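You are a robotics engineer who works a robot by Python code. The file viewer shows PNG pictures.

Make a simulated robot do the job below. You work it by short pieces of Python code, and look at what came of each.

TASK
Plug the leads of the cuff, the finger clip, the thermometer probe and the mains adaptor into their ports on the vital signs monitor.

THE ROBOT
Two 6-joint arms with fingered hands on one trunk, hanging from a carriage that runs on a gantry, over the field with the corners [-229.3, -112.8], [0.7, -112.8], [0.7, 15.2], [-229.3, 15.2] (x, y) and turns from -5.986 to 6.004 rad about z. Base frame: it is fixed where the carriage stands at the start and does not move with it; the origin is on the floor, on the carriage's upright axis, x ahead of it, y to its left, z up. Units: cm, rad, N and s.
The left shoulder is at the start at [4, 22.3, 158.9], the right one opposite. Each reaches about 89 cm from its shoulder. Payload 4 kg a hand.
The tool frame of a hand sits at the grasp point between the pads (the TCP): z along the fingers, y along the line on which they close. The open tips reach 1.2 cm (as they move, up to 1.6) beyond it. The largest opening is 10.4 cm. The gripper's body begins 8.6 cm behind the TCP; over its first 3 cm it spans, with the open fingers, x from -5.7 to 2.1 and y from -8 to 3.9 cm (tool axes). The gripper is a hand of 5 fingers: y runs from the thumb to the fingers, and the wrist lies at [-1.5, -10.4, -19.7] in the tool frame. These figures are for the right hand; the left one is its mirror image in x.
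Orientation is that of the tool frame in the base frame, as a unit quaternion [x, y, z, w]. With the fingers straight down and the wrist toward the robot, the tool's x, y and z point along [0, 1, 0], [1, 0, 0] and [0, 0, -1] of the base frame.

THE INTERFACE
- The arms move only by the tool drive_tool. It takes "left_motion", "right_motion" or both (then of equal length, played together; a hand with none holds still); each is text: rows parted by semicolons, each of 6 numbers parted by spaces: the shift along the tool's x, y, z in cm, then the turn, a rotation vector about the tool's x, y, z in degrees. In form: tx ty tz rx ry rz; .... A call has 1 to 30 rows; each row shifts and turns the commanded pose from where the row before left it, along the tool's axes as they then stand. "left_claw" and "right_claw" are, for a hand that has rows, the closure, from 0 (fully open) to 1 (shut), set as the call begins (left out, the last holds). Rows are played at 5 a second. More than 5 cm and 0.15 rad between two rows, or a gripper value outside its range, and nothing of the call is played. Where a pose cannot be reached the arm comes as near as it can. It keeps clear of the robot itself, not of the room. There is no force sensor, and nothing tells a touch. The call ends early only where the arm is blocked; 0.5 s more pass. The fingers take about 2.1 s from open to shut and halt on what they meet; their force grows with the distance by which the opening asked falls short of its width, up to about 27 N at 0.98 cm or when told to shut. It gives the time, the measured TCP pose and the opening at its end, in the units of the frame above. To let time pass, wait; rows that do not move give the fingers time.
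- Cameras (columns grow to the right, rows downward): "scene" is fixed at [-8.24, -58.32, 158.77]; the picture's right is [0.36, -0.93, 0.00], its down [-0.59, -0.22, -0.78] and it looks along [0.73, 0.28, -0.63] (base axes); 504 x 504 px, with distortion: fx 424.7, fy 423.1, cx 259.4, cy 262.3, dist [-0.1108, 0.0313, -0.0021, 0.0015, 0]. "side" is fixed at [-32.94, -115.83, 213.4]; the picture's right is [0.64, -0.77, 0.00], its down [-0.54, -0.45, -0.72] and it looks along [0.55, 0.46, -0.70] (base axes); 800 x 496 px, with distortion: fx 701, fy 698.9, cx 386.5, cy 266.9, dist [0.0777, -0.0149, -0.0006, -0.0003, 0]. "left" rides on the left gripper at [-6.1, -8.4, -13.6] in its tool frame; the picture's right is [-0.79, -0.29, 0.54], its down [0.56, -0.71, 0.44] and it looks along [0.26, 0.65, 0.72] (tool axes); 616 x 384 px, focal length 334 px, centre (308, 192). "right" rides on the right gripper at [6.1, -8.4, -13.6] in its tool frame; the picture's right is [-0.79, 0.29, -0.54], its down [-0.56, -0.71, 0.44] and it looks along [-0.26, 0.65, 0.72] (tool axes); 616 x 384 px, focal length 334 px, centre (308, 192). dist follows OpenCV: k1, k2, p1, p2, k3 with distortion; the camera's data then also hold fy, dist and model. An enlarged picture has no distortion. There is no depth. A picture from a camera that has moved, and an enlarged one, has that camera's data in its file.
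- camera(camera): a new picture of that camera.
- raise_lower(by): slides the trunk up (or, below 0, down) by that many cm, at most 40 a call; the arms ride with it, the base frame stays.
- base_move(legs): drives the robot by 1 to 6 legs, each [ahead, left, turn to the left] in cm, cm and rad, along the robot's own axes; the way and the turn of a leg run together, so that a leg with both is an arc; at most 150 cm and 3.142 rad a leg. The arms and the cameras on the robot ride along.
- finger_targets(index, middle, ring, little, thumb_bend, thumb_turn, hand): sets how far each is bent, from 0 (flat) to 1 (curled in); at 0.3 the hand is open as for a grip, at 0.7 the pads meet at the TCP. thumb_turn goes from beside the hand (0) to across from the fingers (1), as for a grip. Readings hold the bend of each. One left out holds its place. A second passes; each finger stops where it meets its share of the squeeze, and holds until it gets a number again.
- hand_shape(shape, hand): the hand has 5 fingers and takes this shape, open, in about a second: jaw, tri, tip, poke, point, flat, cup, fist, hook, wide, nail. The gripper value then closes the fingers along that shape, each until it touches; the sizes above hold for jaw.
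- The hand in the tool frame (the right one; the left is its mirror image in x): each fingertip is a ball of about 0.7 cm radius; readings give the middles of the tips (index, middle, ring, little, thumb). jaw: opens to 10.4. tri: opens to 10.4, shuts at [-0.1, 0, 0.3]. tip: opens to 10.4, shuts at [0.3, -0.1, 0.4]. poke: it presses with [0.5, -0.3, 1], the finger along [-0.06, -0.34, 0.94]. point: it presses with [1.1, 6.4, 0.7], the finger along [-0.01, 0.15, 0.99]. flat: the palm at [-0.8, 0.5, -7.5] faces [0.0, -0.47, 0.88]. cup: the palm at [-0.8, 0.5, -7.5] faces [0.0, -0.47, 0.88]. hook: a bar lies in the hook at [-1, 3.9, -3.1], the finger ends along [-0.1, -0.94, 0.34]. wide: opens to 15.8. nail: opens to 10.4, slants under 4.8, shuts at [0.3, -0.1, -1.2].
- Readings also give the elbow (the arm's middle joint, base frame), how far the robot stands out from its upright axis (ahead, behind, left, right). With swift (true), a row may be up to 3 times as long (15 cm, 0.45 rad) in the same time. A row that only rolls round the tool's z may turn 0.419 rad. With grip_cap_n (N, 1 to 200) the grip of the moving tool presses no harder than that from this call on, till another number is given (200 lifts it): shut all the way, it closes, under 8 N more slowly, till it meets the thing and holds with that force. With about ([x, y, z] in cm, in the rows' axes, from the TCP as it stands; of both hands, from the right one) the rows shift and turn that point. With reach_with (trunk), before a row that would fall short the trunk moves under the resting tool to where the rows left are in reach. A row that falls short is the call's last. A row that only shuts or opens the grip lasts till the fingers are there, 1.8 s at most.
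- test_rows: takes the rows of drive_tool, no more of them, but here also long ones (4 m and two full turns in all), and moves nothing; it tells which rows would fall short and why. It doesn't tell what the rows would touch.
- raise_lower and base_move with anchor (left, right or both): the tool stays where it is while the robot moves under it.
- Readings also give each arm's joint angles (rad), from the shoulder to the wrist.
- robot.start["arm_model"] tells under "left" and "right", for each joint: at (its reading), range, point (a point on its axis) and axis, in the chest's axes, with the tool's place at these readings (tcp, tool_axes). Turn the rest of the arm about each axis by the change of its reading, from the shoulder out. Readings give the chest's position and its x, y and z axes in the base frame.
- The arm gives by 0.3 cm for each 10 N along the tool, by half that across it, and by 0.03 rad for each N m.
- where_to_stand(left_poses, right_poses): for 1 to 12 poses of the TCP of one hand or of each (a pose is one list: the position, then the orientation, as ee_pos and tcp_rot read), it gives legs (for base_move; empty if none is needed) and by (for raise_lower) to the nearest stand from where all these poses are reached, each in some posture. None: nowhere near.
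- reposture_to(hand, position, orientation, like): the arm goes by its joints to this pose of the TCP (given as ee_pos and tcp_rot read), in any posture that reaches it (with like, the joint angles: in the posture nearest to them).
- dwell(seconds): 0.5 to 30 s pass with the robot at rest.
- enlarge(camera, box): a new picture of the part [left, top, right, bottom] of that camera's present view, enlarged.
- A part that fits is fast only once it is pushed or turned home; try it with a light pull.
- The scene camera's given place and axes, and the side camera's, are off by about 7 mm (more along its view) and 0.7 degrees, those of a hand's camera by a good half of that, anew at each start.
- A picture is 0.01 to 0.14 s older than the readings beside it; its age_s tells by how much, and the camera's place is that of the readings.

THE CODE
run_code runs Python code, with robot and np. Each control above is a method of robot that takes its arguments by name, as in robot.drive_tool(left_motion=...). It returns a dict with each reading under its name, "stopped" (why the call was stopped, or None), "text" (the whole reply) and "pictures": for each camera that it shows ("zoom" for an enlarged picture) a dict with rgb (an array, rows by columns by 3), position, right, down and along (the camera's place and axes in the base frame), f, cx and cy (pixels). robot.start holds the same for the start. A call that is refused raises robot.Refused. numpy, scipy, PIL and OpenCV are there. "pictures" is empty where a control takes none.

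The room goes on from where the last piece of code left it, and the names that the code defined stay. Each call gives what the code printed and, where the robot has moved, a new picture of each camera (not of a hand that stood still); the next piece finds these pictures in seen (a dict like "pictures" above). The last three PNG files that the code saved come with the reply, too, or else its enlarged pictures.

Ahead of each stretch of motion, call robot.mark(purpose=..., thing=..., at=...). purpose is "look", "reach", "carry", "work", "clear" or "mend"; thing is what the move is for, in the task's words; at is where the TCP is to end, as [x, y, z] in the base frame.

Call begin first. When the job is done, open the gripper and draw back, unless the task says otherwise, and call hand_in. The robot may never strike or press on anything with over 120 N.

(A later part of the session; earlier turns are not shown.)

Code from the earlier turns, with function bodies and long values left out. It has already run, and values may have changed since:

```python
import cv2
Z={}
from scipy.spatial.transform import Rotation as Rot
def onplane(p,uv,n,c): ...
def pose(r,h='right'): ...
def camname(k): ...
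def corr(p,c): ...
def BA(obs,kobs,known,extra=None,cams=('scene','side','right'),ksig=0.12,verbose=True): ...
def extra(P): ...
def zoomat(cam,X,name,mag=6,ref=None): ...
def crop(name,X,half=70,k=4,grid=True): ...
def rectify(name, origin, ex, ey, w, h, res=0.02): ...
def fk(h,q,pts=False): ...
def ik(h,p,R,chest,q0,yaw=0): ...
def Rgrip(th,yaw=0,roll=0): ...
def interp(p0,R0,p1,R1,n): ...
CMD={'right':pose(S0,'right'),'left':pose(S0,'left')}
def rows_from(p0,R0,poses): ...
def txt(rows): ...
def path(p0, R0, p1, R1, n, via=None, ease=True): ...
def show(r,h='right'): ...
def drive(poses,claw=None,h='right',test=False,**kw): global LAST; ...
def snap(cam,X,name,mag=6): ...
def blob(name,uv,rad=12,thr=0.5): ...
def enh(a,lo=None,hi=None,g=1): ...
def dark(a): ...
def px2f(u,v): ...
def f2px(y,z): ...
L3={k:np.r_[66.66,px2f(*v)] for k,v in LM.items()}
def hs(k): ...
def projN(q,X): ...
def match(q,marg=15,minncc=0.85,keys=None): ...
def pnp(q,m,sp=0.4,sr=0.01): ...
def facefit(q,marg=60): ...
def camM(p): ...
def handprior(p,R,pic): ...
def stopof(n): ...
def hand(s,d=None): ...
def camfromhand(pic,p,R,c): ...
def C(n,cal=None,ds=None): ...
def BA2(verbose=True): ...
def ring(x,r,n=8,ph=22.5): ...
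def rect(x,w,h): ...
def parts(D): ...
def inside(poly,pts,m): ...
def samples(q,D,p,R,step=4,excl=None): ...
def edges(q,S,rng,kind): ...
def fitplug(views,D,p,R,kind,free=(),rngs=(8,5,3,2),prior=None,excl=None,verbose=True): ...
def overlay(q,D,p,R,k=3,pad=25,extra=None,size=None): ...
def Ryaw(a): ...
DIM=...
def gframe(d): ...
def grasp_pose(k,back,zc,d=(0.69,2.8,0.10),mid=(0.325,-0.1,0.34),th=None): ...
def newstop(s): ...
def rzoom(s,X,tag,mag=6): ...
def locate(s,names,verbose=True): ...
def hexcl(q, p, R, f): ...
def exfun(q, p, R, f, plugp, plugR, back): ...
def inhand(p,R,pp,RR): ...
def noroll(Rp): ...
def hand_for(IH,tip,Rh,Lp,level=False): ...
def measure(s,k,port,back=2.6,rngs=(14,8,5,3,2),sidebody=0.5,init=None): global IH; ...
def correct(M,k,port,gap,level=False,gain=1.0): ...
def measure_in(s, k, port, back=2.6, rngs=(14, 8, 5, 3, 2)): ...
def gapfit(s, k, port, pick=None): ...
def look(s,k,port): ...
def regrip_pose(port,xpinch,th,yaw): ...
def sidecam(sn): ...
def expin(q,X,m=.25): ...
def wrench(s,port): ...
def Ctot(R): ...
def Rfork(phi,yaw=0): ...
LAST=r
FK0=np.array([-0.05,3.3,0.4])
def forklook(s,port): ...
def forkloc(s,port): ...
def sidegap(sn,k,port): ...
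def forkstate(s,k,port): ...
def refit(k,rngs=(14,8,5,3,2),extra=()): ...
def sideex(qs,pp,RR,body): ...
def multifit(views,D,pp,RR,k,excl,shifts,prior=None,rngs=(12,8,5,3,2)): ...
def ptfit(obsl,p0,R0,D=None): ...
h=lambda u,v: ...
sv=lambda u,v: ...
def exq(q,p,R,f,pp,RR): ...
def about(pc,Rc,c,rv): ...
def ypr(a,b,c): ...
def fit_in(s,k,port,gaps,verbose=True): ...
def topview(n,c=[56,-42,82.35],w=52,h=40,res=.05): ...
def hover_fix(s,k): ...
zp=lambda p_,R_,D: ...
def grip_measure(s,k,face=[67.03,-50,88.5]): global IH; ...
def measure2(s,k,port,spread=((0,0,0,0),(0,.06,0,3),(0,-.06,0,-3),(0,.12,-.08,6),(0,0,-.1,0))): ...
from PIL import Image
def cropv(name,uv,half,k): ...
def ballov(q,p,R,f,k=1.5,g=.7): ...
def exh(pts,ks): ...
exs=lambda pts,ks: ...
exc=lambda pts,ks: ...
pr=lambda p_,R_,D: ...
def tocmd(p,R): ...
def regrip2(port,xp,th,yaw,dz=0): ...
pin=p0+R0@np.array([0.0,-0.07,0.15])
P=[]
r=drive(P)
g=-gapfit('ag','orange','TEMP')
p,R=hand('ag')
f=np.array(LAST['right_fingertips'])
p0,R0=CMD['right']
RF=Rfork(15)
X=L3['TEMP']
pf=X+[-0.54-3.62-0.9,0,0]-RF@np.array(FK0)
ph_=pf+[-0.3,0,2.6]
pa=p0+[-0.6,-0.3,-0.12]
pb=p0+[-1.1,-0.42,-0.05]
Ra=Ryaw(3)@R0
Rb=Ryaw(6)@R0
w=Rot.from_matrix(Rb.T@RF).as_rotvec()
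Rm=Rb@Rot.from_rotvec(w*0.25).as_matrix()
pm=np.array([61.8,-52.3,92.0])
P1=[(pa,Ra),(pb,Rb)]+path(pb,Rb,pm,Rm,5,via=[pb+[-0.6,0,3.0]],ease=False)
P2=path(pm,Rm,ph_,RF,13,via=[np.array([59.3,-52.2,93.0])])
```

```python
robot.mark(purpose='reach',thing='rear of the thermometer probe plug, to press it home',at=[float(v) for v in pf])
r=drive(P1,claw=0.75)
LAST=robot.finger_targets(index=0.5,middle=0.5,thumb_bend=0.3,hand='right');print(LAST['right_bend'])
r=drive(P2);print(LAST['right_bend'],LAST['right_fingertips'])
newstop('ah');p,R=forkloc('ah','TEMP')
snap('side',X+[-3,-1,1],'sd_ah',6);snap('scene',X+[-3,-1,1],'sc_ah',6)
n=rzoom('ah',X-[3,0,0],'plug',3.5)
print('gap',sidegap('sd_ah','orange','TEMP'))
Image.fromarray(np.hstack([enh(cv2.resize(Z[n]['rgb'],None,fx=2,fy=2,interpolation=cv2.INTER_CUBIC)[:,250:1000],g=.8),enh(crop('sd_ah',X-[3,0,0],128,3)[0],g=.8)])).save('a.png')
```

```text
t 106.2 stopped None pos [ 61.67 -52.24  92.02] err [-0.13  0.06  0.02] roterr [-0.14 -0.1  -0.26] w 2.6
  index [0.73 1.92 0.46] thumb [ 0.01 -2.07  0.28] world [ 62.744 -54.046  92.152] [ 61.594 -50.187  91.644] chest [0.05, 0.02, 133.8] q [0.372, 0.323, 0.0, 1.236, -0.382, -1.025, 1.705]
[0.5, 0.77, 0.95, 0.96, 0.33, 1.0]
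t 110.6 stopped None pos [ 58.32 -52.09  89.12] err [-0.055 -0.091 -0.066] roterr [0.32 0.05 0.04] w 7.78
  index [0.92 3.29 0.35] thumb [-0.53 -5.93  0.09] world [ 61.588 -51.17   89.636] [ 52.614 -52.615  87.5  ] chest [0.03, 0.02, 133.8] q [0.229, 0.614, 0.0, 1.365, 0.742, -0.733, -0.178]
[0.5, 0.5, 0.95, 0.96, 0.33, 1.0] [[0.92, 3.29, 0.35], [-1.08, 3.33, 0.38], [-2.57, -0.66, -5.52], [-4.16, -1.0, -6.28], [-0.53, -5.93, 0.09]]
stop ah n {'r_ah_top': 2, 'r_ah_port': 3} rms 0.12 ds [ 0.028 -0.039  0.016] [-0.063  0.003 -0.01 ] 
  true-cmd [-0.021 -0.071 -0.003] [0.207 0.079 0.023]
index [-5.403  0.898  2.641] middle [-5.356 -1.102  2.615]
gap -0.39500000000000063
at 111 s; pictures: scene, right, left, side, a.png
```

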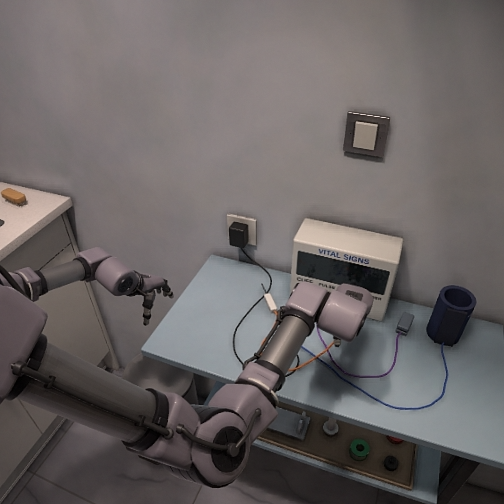

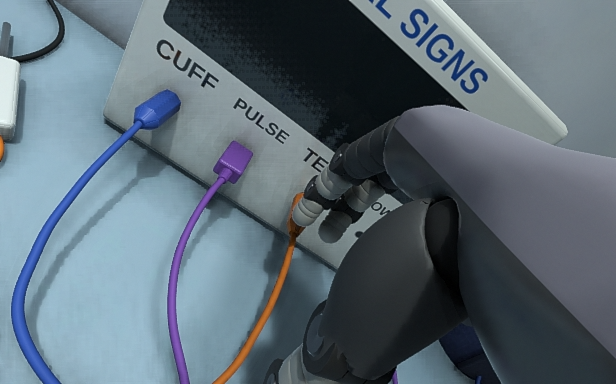

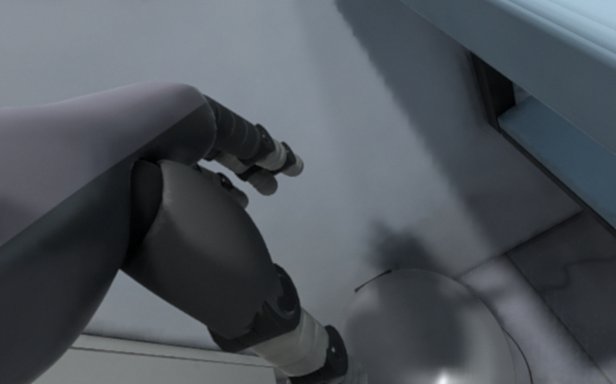

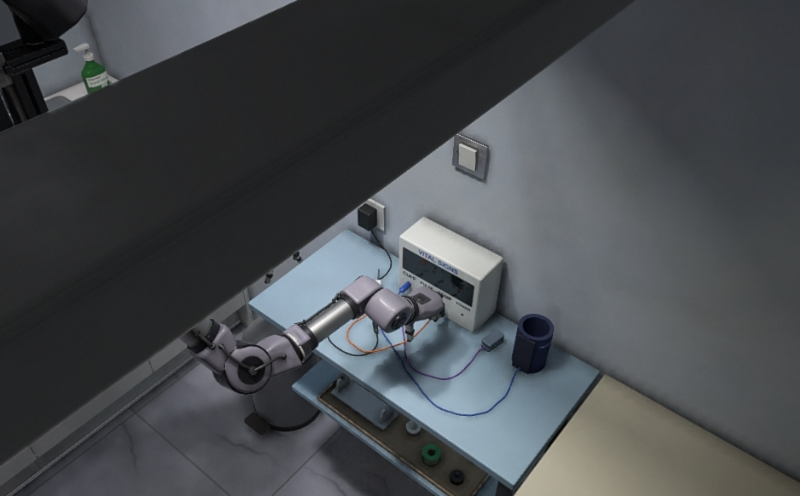

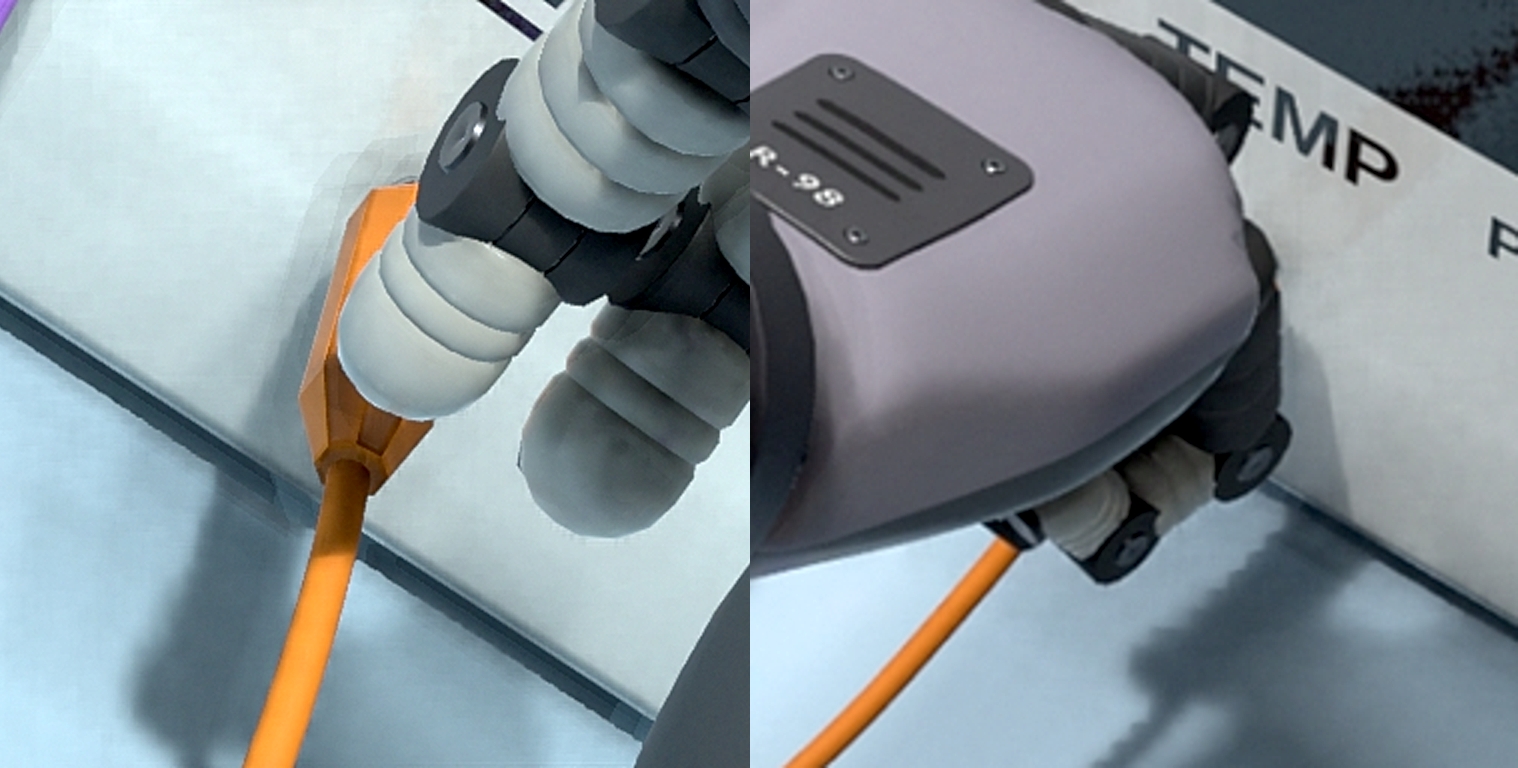

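```python
ns=[rzoom('ah',[67.03,-43.5,89.5],'left',3.2),'r_ah_top','r_ah_port',rzoom('ah',[67.03,-48,100],'top2',3)]
p,R=locate('ah',ns);f=np.array(LAST['right_fingertips'])
print('index',R@f[0]+p-X,'middle',R@f[1]+p-X)
n=rzoom('ah',X-[3,0,0],'plug6',6);q=C(n)
def ex(pts,ks):
    m=ks==1
    for t,rr in((f[0],.85),(f[0]+[0,.6,-1],.95),(f[0]+[0,1.2,-2],1.1)):
        Y=R@t+p;u=projN(q,Y);r_=rr*q['f']/((Y-q['position'])@q['along']);m|=np.linalg.norm(pts-u,axis=1)<r_
    return m
def pr(p_,R_,D_):
    t=p_+R_[:,0]*((X[0]+.3-p_[0])/R_[0,0]);return np.repeat(np.r_[(t-X)[1:]/.02,(X[0]-.54-p_[0])/.02],20)
for ro in (-15,0,15):
    _,p1,R1=fitplug([q],DIM['orange'],X-[.54,0,0],ypr(0,0,ro),'orange',rngs=(14,8,5,3,2),excl={0:ex},prior=pr)
    print('rim',p1-R1[:,0]*3.62-X)
Image.fromarray(overlay(q,DIM['orange'],p1,R1,size=800,pad=50,extra=[p1-R1[:,0]*3.62,X])).save('a.png')
```

```text
stop ah n {'r_ah_left': 8, 'r_ah_top': 2, 'r_ah_port': 3, 'r_ah_top2': 4} rms 0.14 ds [ 0.021 -0.046  0.013] [-0.078 -0.038  0.043] 
  true-cmd [-0.028 -0.078 -0.006] [0.192 0.037 0.076]
index [-5.411  0.895  2.64 ] middle [-5.362 -1.105  2.615]
orange n 69 med 0.3 p [ 66.485 -52.075  87.056] ypr [ 0.84  0.08 -5.71] sd [0.004 0.007 0.004] [1.18 0.13 0.14] {}
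rim [-4.161 -0.079  0.007]
orange n 69 med 0.3 p [ 66.485 -52.074  87.056] ypr [ 0.85  0.08 -5.7 ] sd [0.004 0.006 0.004] [1.16 0.12 0.14] {}
rim [-4.16  -0.079  0.007]
orange n 69 med 0.28 p [ 66.485 -52.073  87.056] ypr [ 0.86  0.06 -6.05] sd [0.004 0.006 0.004] [1.17 0.12 0.13] {}
rim [-4.16  -0.079  0.006]
at 111 s; pictures: a.png
```

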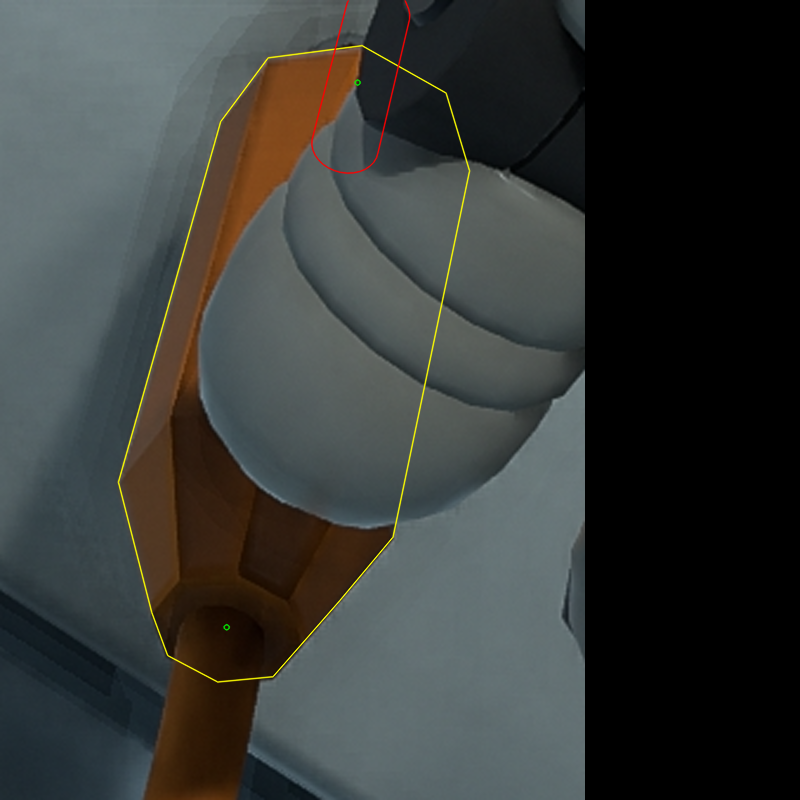

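```python
p0,R0=CMD['right']
p1=p0+[0.75,0.07,-2.66]
R1=Rot.from_rotvec(np.radians([-0.3,0,0])).as_matrix()@R0
P=path(p0,R0,p1,R1,5,via=[p0+[0.1,0.07,-2.4]])
r=drive(P)
def forkst(s,k,port):
    newstop(s);X=L3[port]
    ns=[rzoom(s,[67.03,-43.5,89.5],'left',3.2),rzoom(s,[67.03,-48,100],'top',3),rzoom(s,X+[0,2,2.5],'port',3)]
    p,R=locate(s,ns);f=np.array(LAST['right_fingertips'])
    print('index',R@f[0]+p-X,'middle',R@f[1]+p-X,'tilt',LAST['chest axes'][0])
    n=rzoom(s,X-[3,0,0],'plug',4);snap('side',X+[-3,-1,1],'sd_'+s,6)
    Image.fromarray(np.hstack([enh(cv2.resize(Z[n]['rgb'],None,fx=2,fy=2,interpolation=cv2.INTER_CUBIC)[:,250:1000],g=.8),enh(crop('sd_'+s,X-[3,0,0],128,3)[0],g=.8)])).save('a.png')
    return p,R,f
p,R,f=forkst('ai','orange','TEMP')
```

```text
t 111.9 stopped None pos [ 59.02 -52.04  86.61] err [-0.105 -0.111  0.084] roterr [ 0.06 -0.19 -0.03] w 7.78
  index [0.92 3.29 0.35] thumb [-0.53 -5.93  0.09] world [ 62.287 -51.12   87.131] [ 53.321 -52.574  84.971] chest [0.05, 0.01, 133.8] q [0.269, 0.567, 0.0, 1.258, 0.75, -0.681, -0.265]
stop ai n {'r_ai_left': 8, 'r_ai_top': 2, 'r_ai_port': 5} rms 0.15 ds [-0.052 -0.036  0.019] [-0.028 -0.02   0.096] 
  true-cmd [-0.082 -0.12   0.011] [ 0.046 -0.14   0.04 ]
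index [-4.716  0.925  0.   ] middle [-4.669 -1.075 -0.009] tilt [1.0, 0.0, 0.0001]
at 112 s; pictures: scene, right, side, a.png
```

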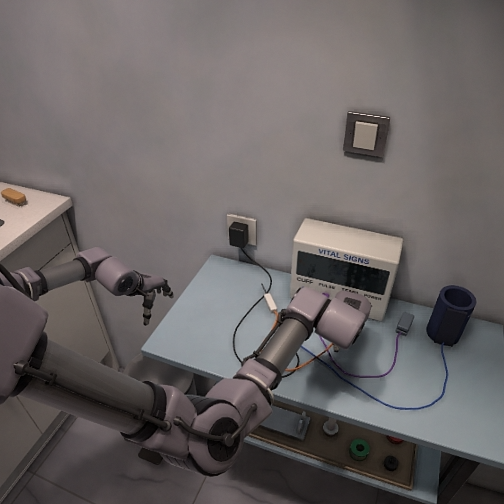

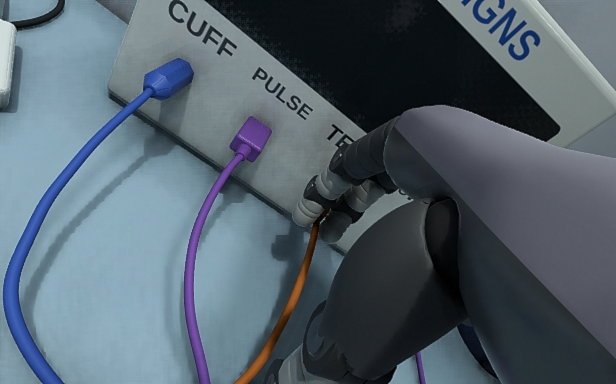

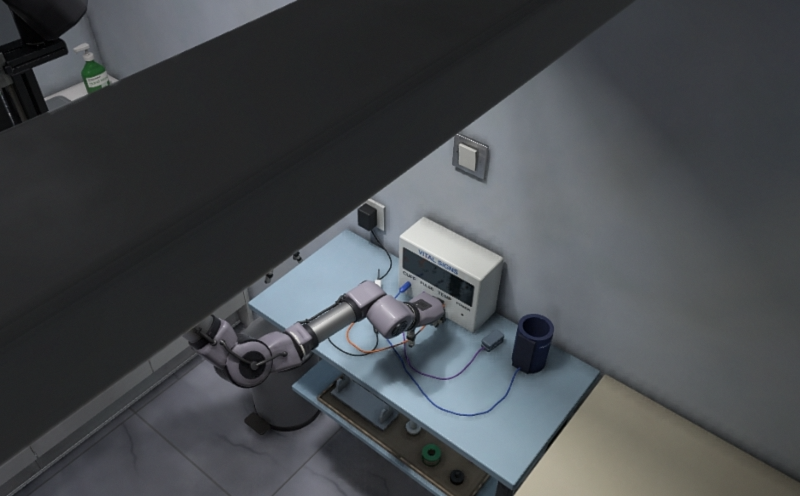

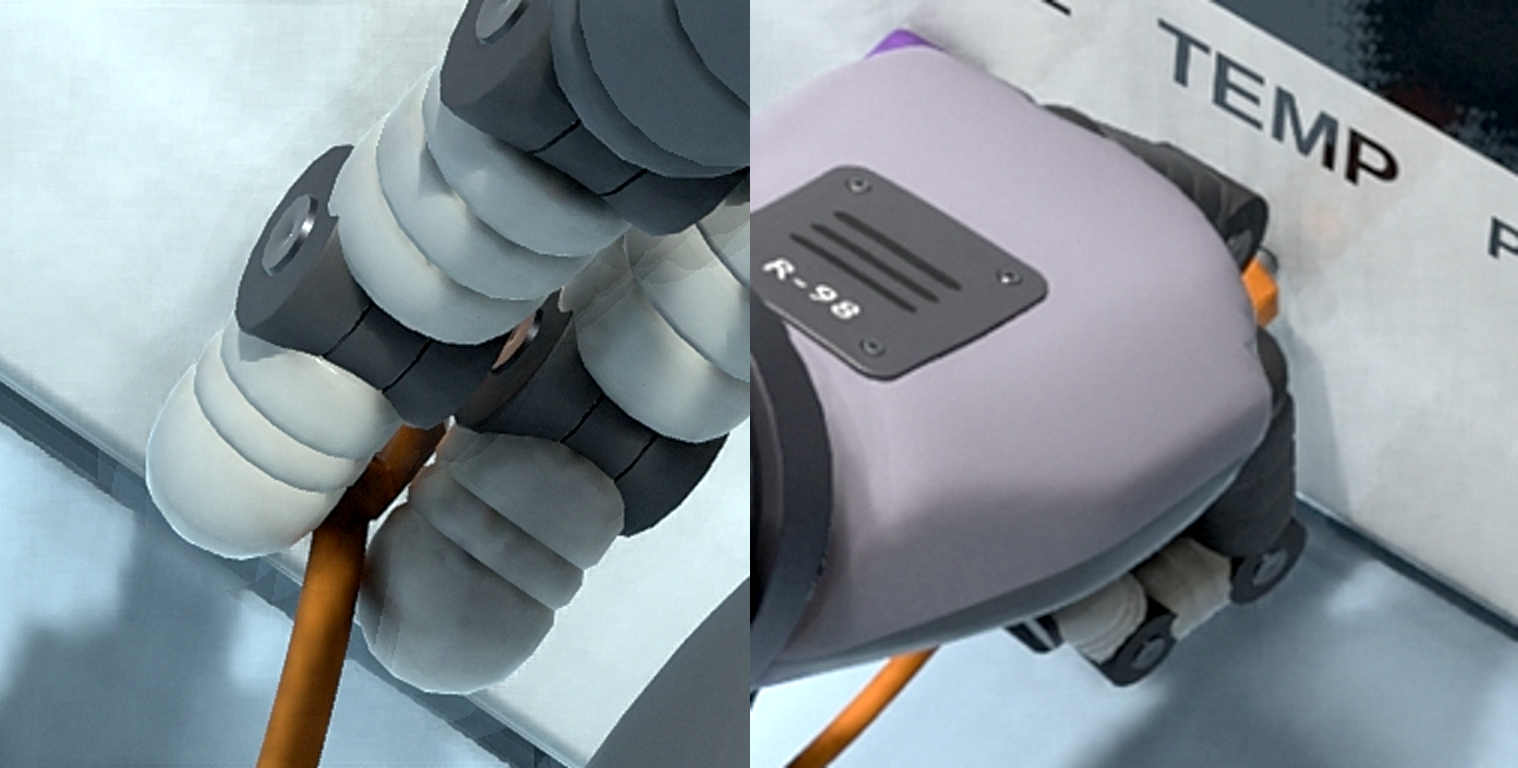

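```python
p0,R0=CMD['right'];PRE=(p0.copy(),R0.copy())
P=[(p0+[x,0.04*min(x,1),-0.02],R0) for x in (0.3,0.6,0.9,1.2,1.5,1.75,2.0)]
robot.mark(purpose='work',thing='press the thermometer probe plug home in TEMP',at=[float(v) for v in P[-1][0]])
r=drive(P)
p,R,f=forkst('aj','orange','TEMP');print(LAST['right_bend'])
```

```text
t 113.8 stopped None pos [ 59.84 -51.94  86.2 ] err [-1.285 -0.051 -0.306] roterr [0.1  0.21 0.3 ] w 7.52
  index [0.86 2.97 0.32] thumb [-0.53 -5.93  0.09] world [ 62.789 -51.063  86.646] [ 54.132 -52.506  84.601] chest [-0.34, 0.02, 133.79] q [0.325, 0.545, 0.0, 1.197, 0.752, -0.686, -0.311]
stop aj n {'r_aj_left': 8, 'r_aj_top': 1, 'r_aj_port': 5} rms 0.13 ds [-0.053 -0.015  0.082] [ 0.011 -0.044  0.044] 
  true-cmd [-1.28  -0.05  -0.223] [0.018 0.138 0.292]
index [-4.233  0.988 -0.323] middle [-4.31  -0.802 -0.223] tilt [1.0, -0.0003, -0.0033]
[0.53, 0.54, 0.95, 0.96, 0.33, 1.0]
at 114 s; pictures: scene, right, left, side, a.png
```

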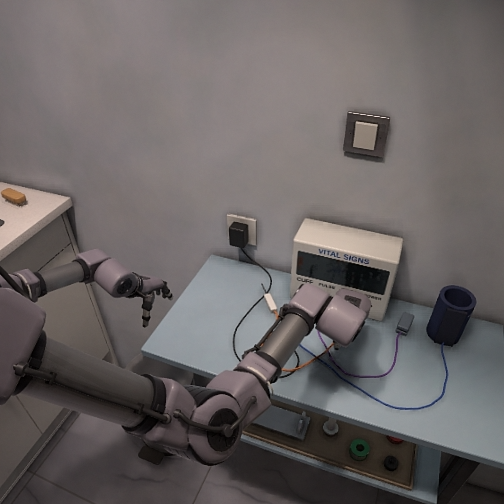

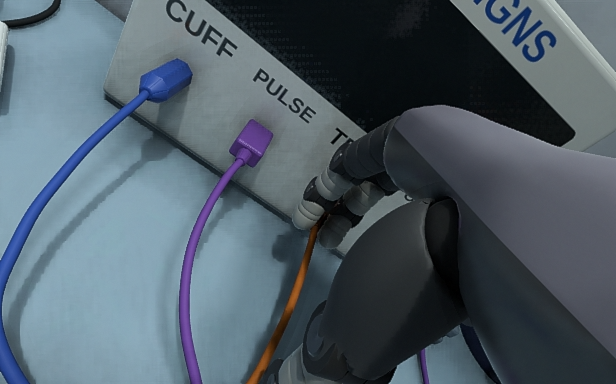

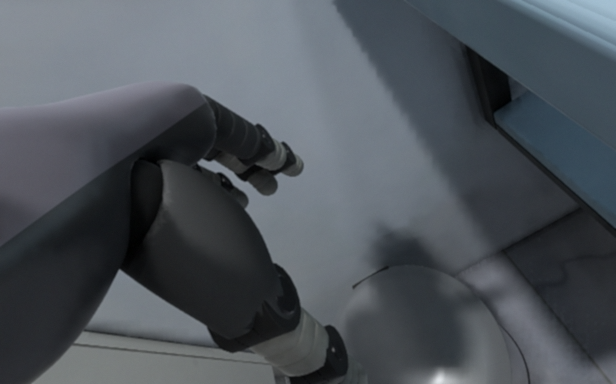

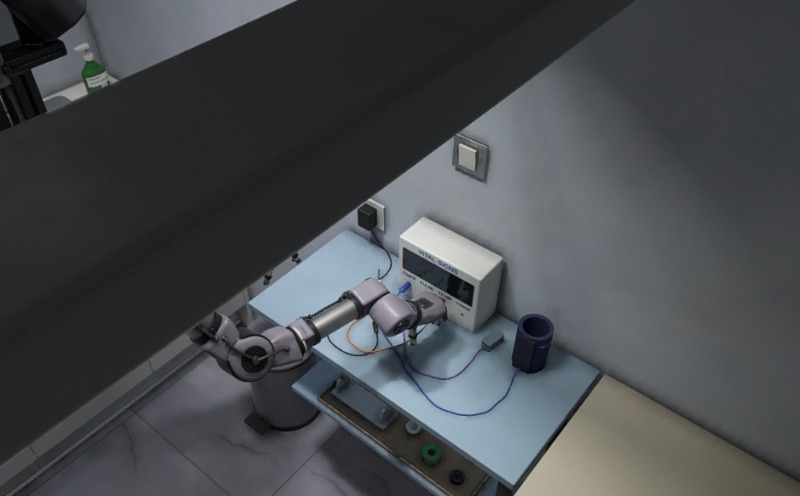

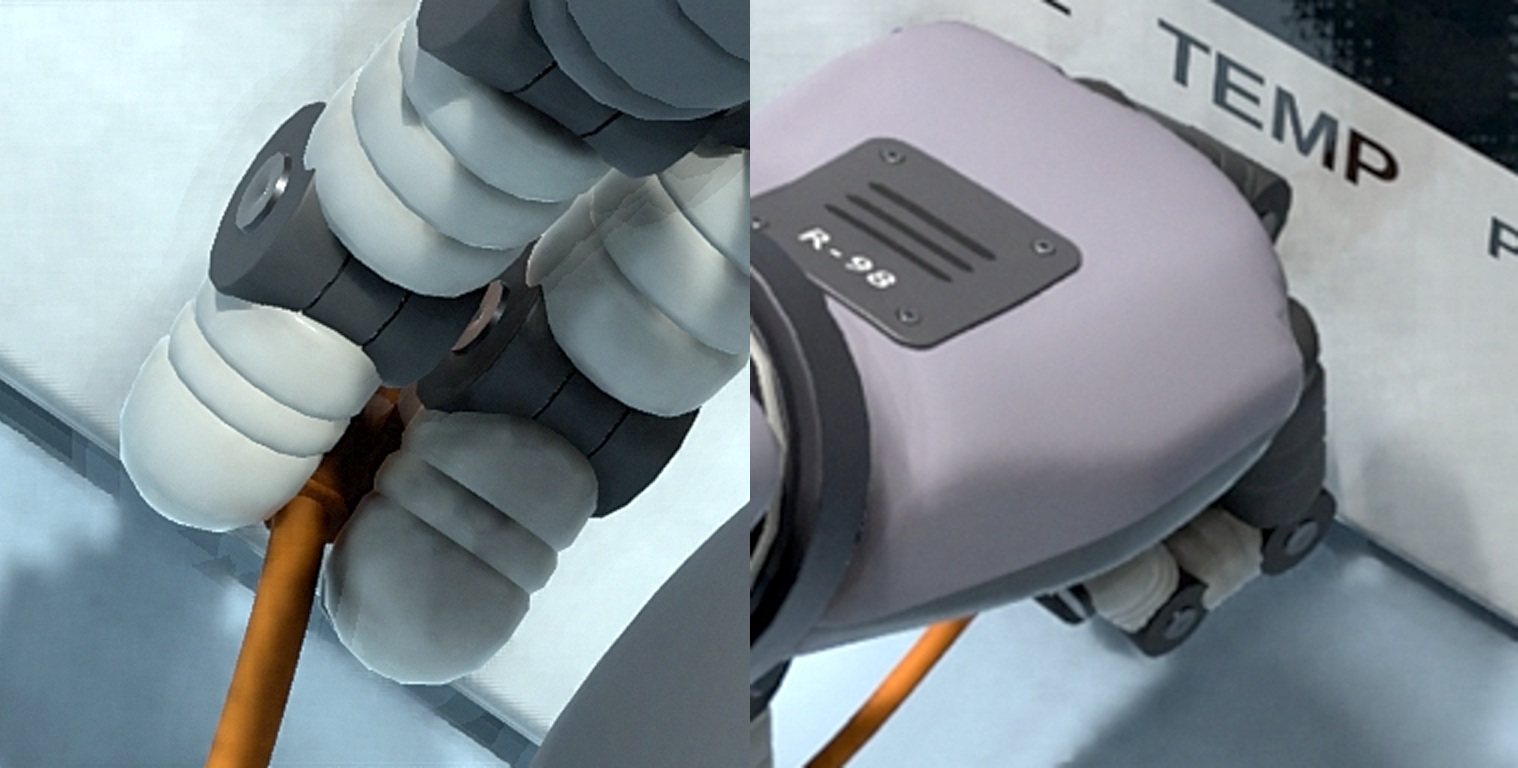

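```python
n=rzoom('aj',X-[4,0,0],'plug6',6);q=C(n)
im=ballov(q,p,R,np.array([f[0],0*f[0],0*f[0],0*f[0],f[1]]),2,g=.55)
for x,c in((-4.16,(255,0,0)),(-3.9,(255,255,0)),(-3.62,(0,255,255))):
    for z in (0,-0.25):
        u=projN(q,X+[x,0.09,z])*2;cv2.circle(im,(int(u[0]),int(u[1])),3 if z else 6,c,1)
Image.fromarray(im).save('a.png')
snap('scene',X+[-3,-1,1],'sc_aj',6)
Image.fromarray(enh(crop('sc_aj',X-[3,0,0],128,3)[0],g=.7)).save('b.png')
print(R@f[0]+p-X,R@f[1]+p-X)
```

```text
[-4.233  0.988 -0.323] [-4.31  -0.802 -0.223]
at 114 s; pictures: a.png, b.png
```

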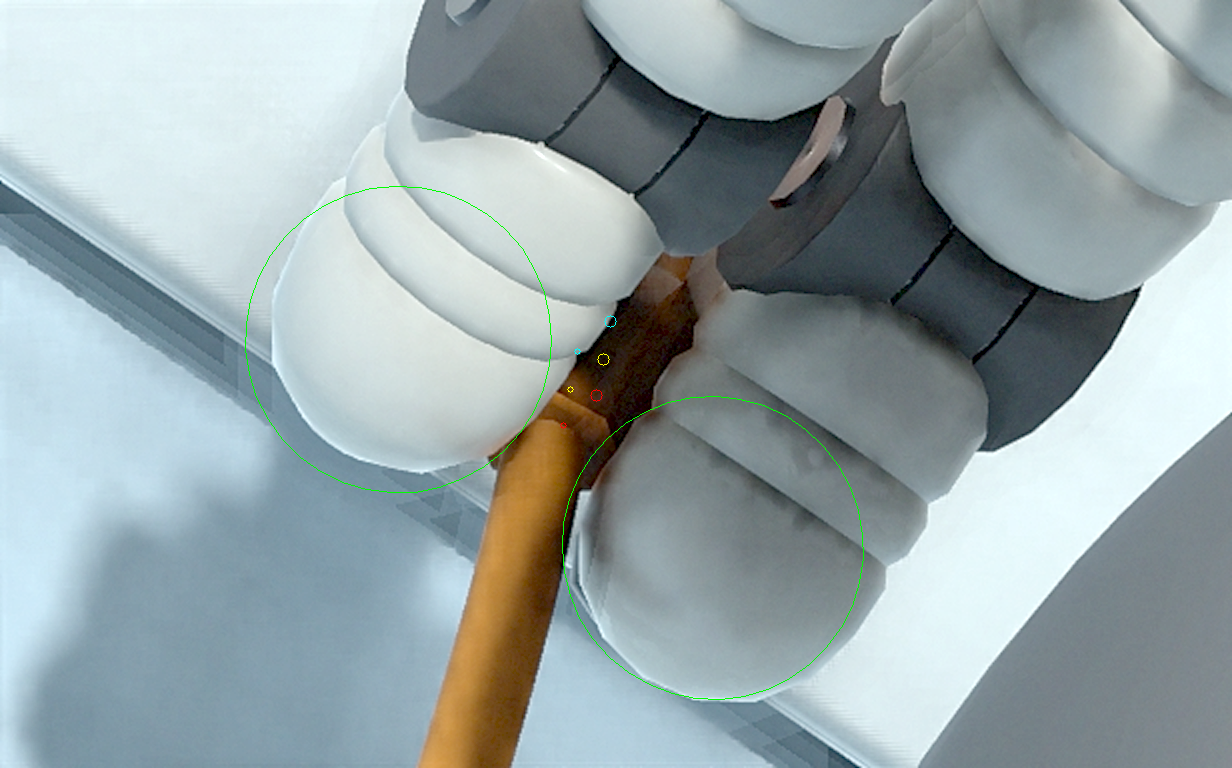

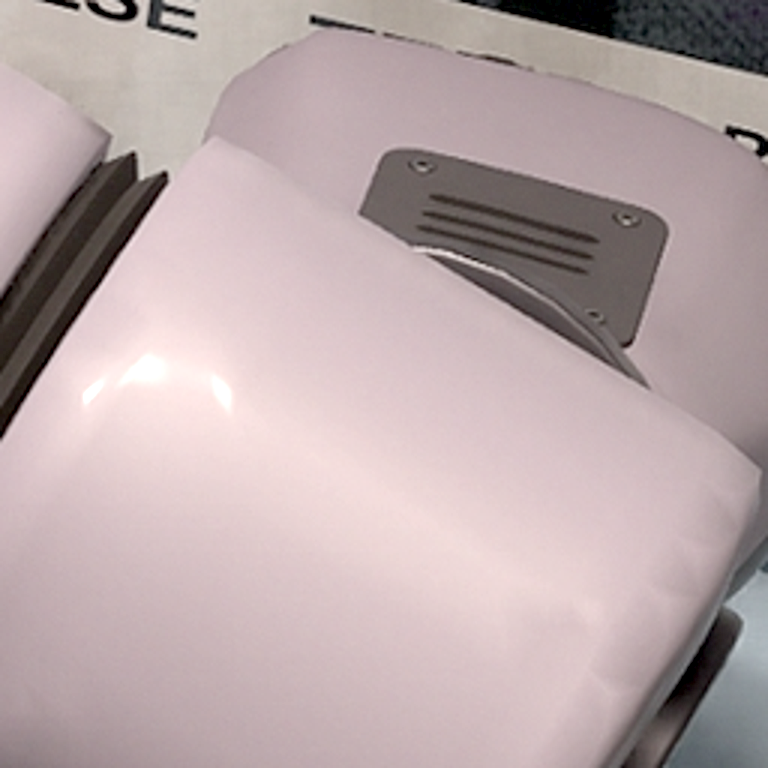

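```python
p0,R0=CMD['right']
P=[(p0+[x,y,z],R0) for x,y,z in ((-0.2,-0.02,0.08),(-0.3,-0.04,0.17),(-0.3,-0.06,0.26),(-0.3,-0.07,0.35))]
r=drive(P)
def rimview(s,port,p,R,f,name='a.png'):
    X=L3[port];n=rzoom(s,X-[4,0,0],'plug6',6);q=C(n)
    im=ballov(q,p,R,np.array([f[0],0*f[0],0*f[0],0*f[0],f[1]]),2,g=.55)
    for x,c in((-4.16,(255,0,0)),(-3.9,(255,255,0)),(-3.62,(0,255,255))):
        for z in (0,-0.25):
            u=projN(q,X+[x,0.0,z])*2;cv2.circle(im,(int(u[0]),int(u[1])),3 if z else 6,c,2)
    Image.fromarray(im).save(name)
p,R,f=forkst('ak','orange','TEMP');print(LAST['right_bend']);rimview('ak','TEMP',p,R,f,'b.png')
```

```text
t 115.1 stopped None pos [ 59.7 -52.   86.5] err [-1.125 -0.041 -0.356] roterr [0.03 0.62 0.21] w 7.72
  index [0.84 3.2  0.38] thumb [-0.53 -5.93  0.09] world [ 62.891 -51.146  86.923] [ 53.98  -52.558  84.943] chest [-0.29, 0.03, 133.78] q [0.318, 0.55, 0.0, 1.21, 0.747, -0.696, -0.297]
stop ak n {'r_ak_left': 8, 'r_ak_top': 1, 'r_ak_port': 4} rms 0.12 ds [ 0.001 -0.091 -0.025] [ 0.049 -0.028  0.032] 
  true-cmd [-1.109 -0.033 -0.421] [0.063 0.502 0.196]
index [-4.12   0.91  -0.189] middle [-4.269 -0.95  -0.139] tilt [1.0, -0.0002, -0.0028]
[0.51, 0.52, 0.95, 0.96, 0.33, 1.0]
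at 115 s; pictures: scene, side, a.png, b.png
```

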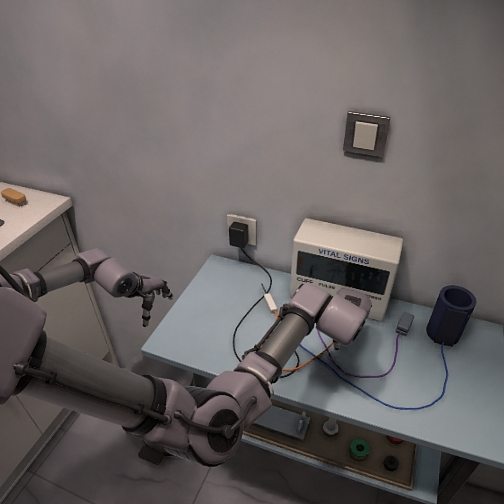

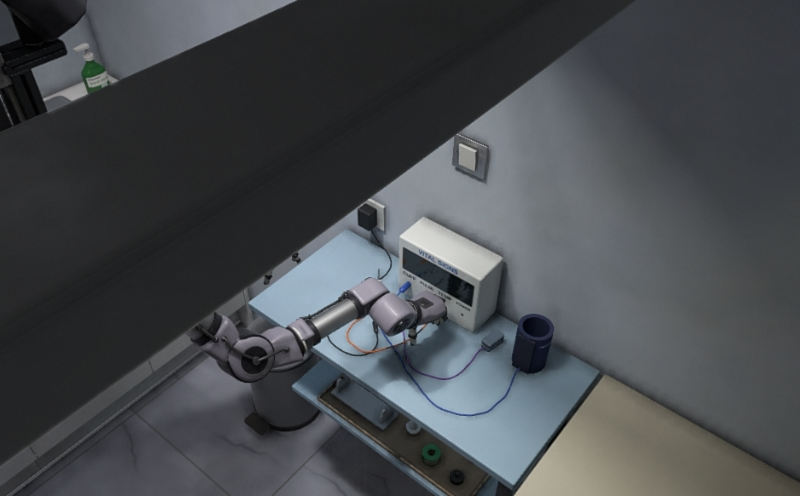

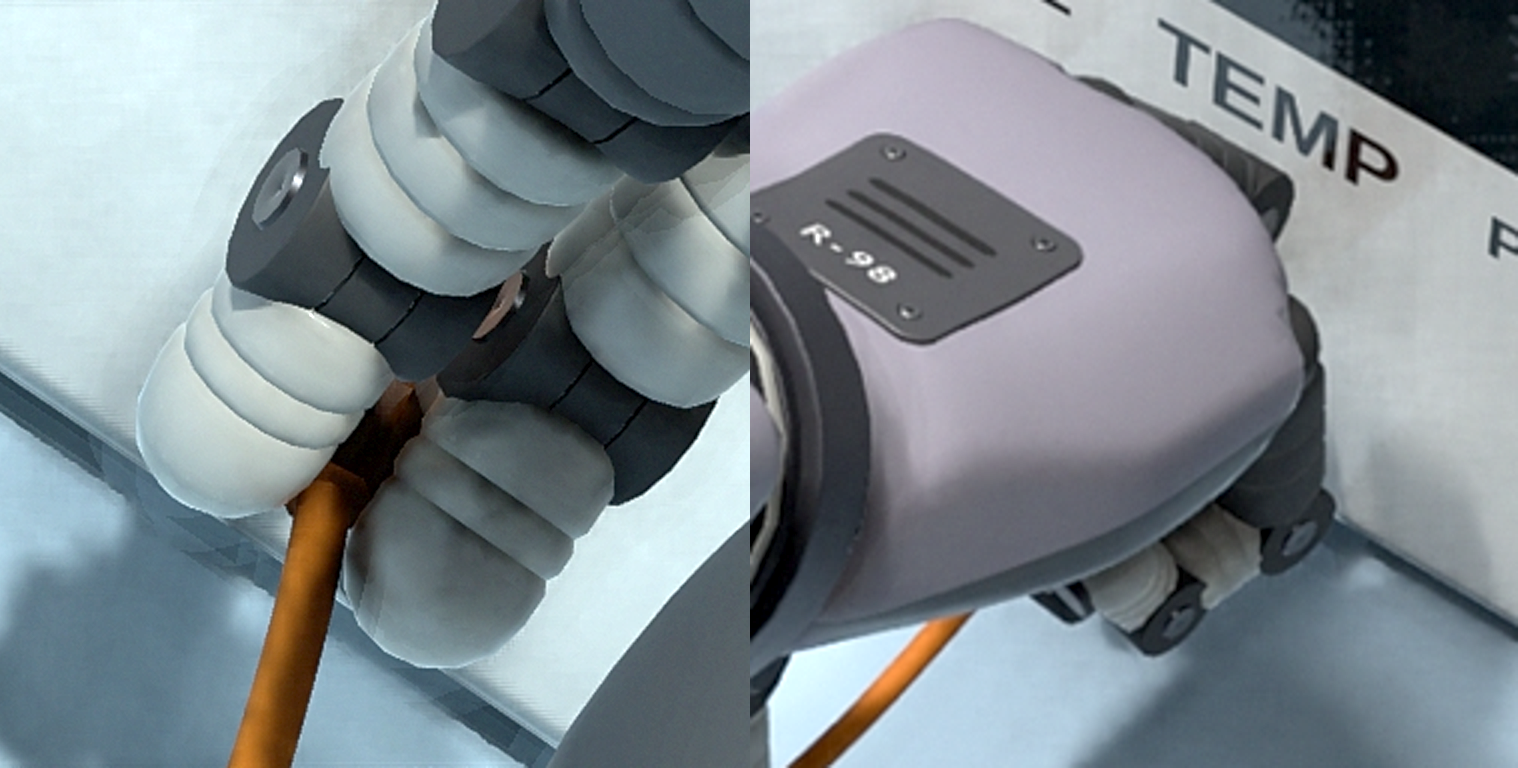

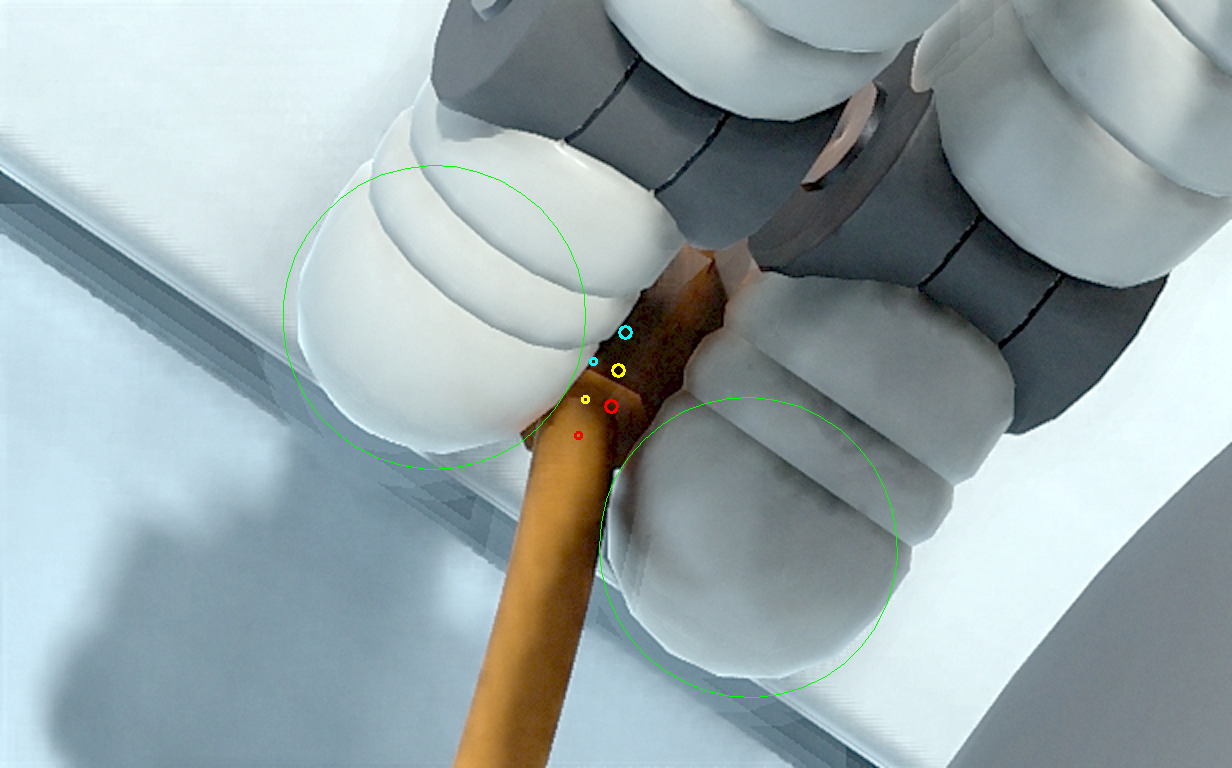

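```python
p0,R0=CMD['right']
P=[(p0+[x,y,z],R0) for x,y,z in ((-0.05,0,0.08),(-0.1,0,0.16),(-0.1,0,0.24),(-0.1,0,0.32))]
r=drive(P)
p,R,f=forkst('al','orange','TEMP');print(LAST['right_bend']);rimview('al','TEMP',p,R,f,'b.png')
```

```text
t 116.4 stopped None pos [ 60.19 -51.91  86.64] err [-0.535  0.049 -0.536] roterr [ 0.15  0.54 -0.1 ] w 7.66
  index [0.84 3.2  0.38] thumb [-0.53 -5.93  0.09] world [ 63.385 -51.074  87.069] [ 54.469 -52.434  85.073] chest [-0.04, 0.01, 133.77] q [0.326, 0.548, 0.0, 1.21, 0.738, -0.705, -0.288]
stop al n {'r_al_left': 8, 'r_al_top': 2, 'r_al_port': 5} rms 0.11 ds [-0.094 -0.13   0.126] [-0.018 -0.05   0.025] 
  true-cmd [-0.642 -0.022 -0.355] [ 0.168  0.443 -0.023]
index [-3.75   0.908  0.202] middle [-3.913 -0.982  0.154] tilt [1.0, 0.0002, -0.0012]
[0.51, 0.52, 0.95, 0.96, 0.33, 1.0]
at 117 s; pictures: scene, right, side, a.png, b.png
```

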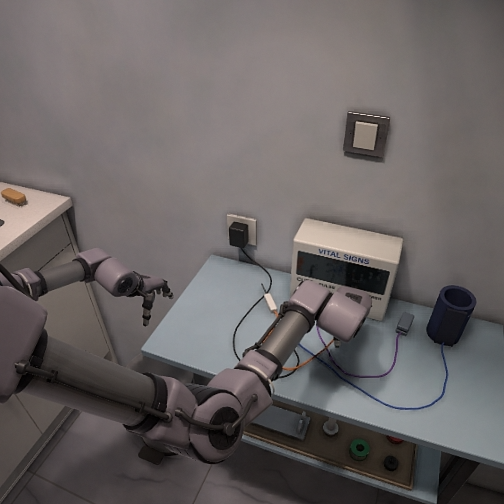

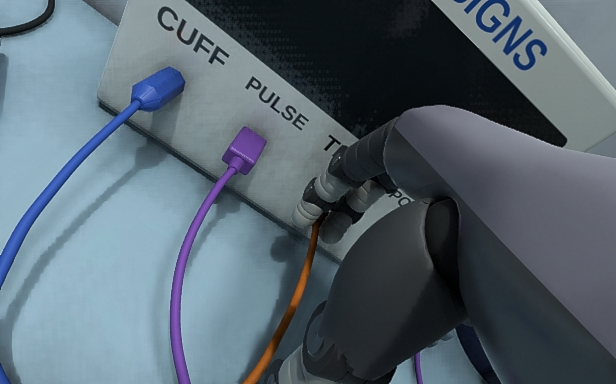

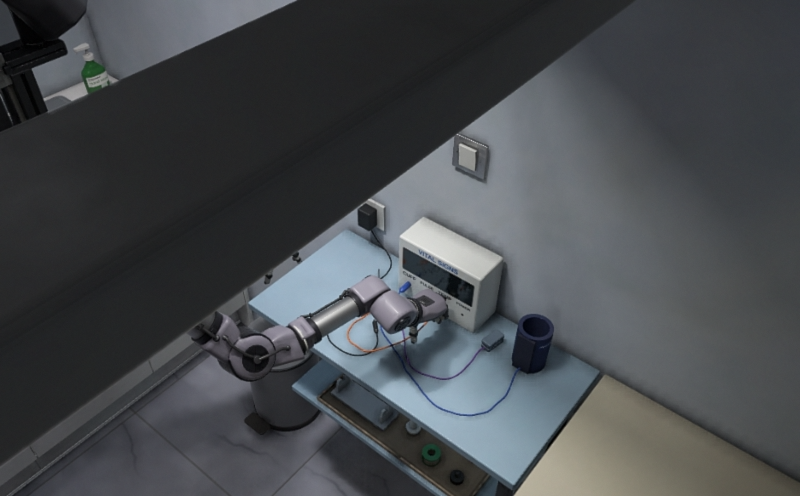

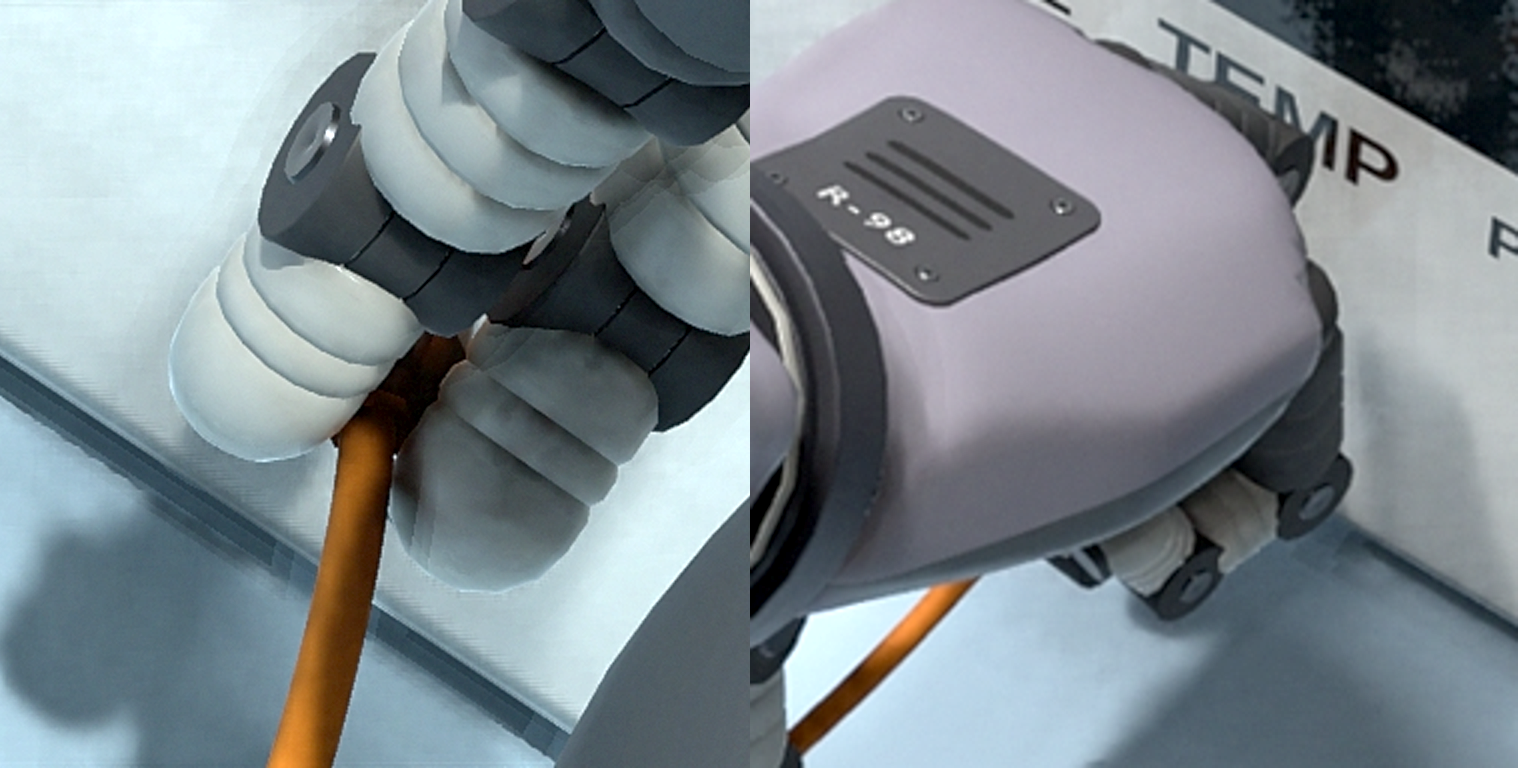

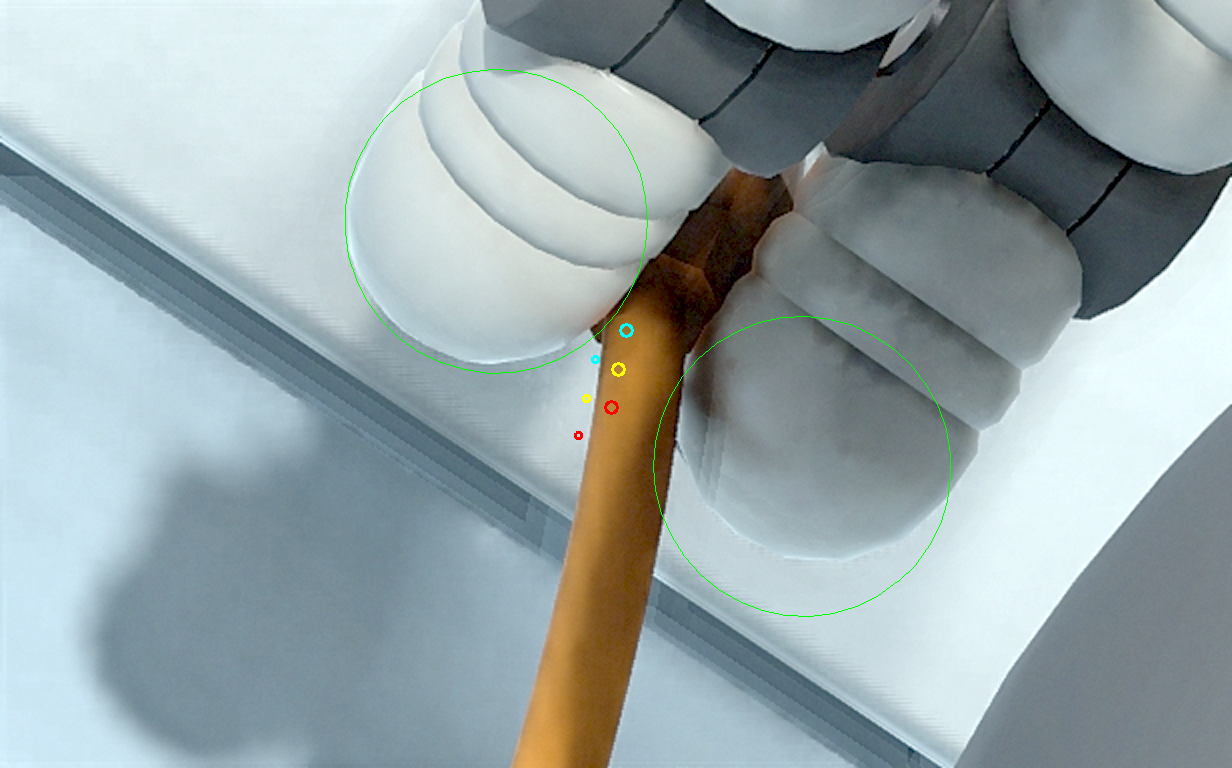

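```python
p0,R0=CMD['right']
P=[(p0+[x,y,z],R0) for x,y,z in ((0.1,0,-0.12),(0.22,0,-0.24),(0.38,0,-0.3))]
r=drive(P)
p,R,f=forkst('am','orange','TEMP');print(LAST['right_bend']);rimview('am','TEMP',p,R,f,'b.png')
snap('side',np.array([52,-40,83]),'sd_lay',3.0);snap('scene',np.array([52,-40,83]),'sc_lay',3.0)
Image.fromarray(np.hstack([enh(Z['sd_lay']['rgb'],g=.8),enh(Z['sc_lay']['rgb'],g=.8)[:Z['sd_lay']['rgb'].shape[0]]])).save('c.png')
```

```text
t 118.1 stopped None pos [ 60.27 -52.03  86.63] err [-0.835 -0.071 -0.246] roterr [ 0.25  0.3  -0.25] w 7.51
  index [0.87 3.06 0.39] thumb [-0.53 -5.93  0.09] world [ 63.333 -51.173  87.029] [ 54.555 -52.536  85.038] chest [-0.14, 0.02, 133.73] q [0.332, 0.543, 0.0, 1.196, 0.738, -0.695, -0.295]
stop am n {'r_am_left': 8, 'r_am_top': 2, 'r_am_port': 4} rms 0.14 ds [ 0.009 -0.051 -0.008] [-0.126  0.001  0.082] 
  true-cmd [-0.877 -0.062 -0.279] [ 0.103  0.272 -0.147]
index [-3.737  0.891 -0.059] middle [-3.656 -0.999  0.011] tilt [1.0, -0.0002, -0.002]
[0.52, 0.51, 0.95, 0.96, 0.33, 1.0]
at 118 s; pictures: scene, side, a.png, b.png, c.png
```

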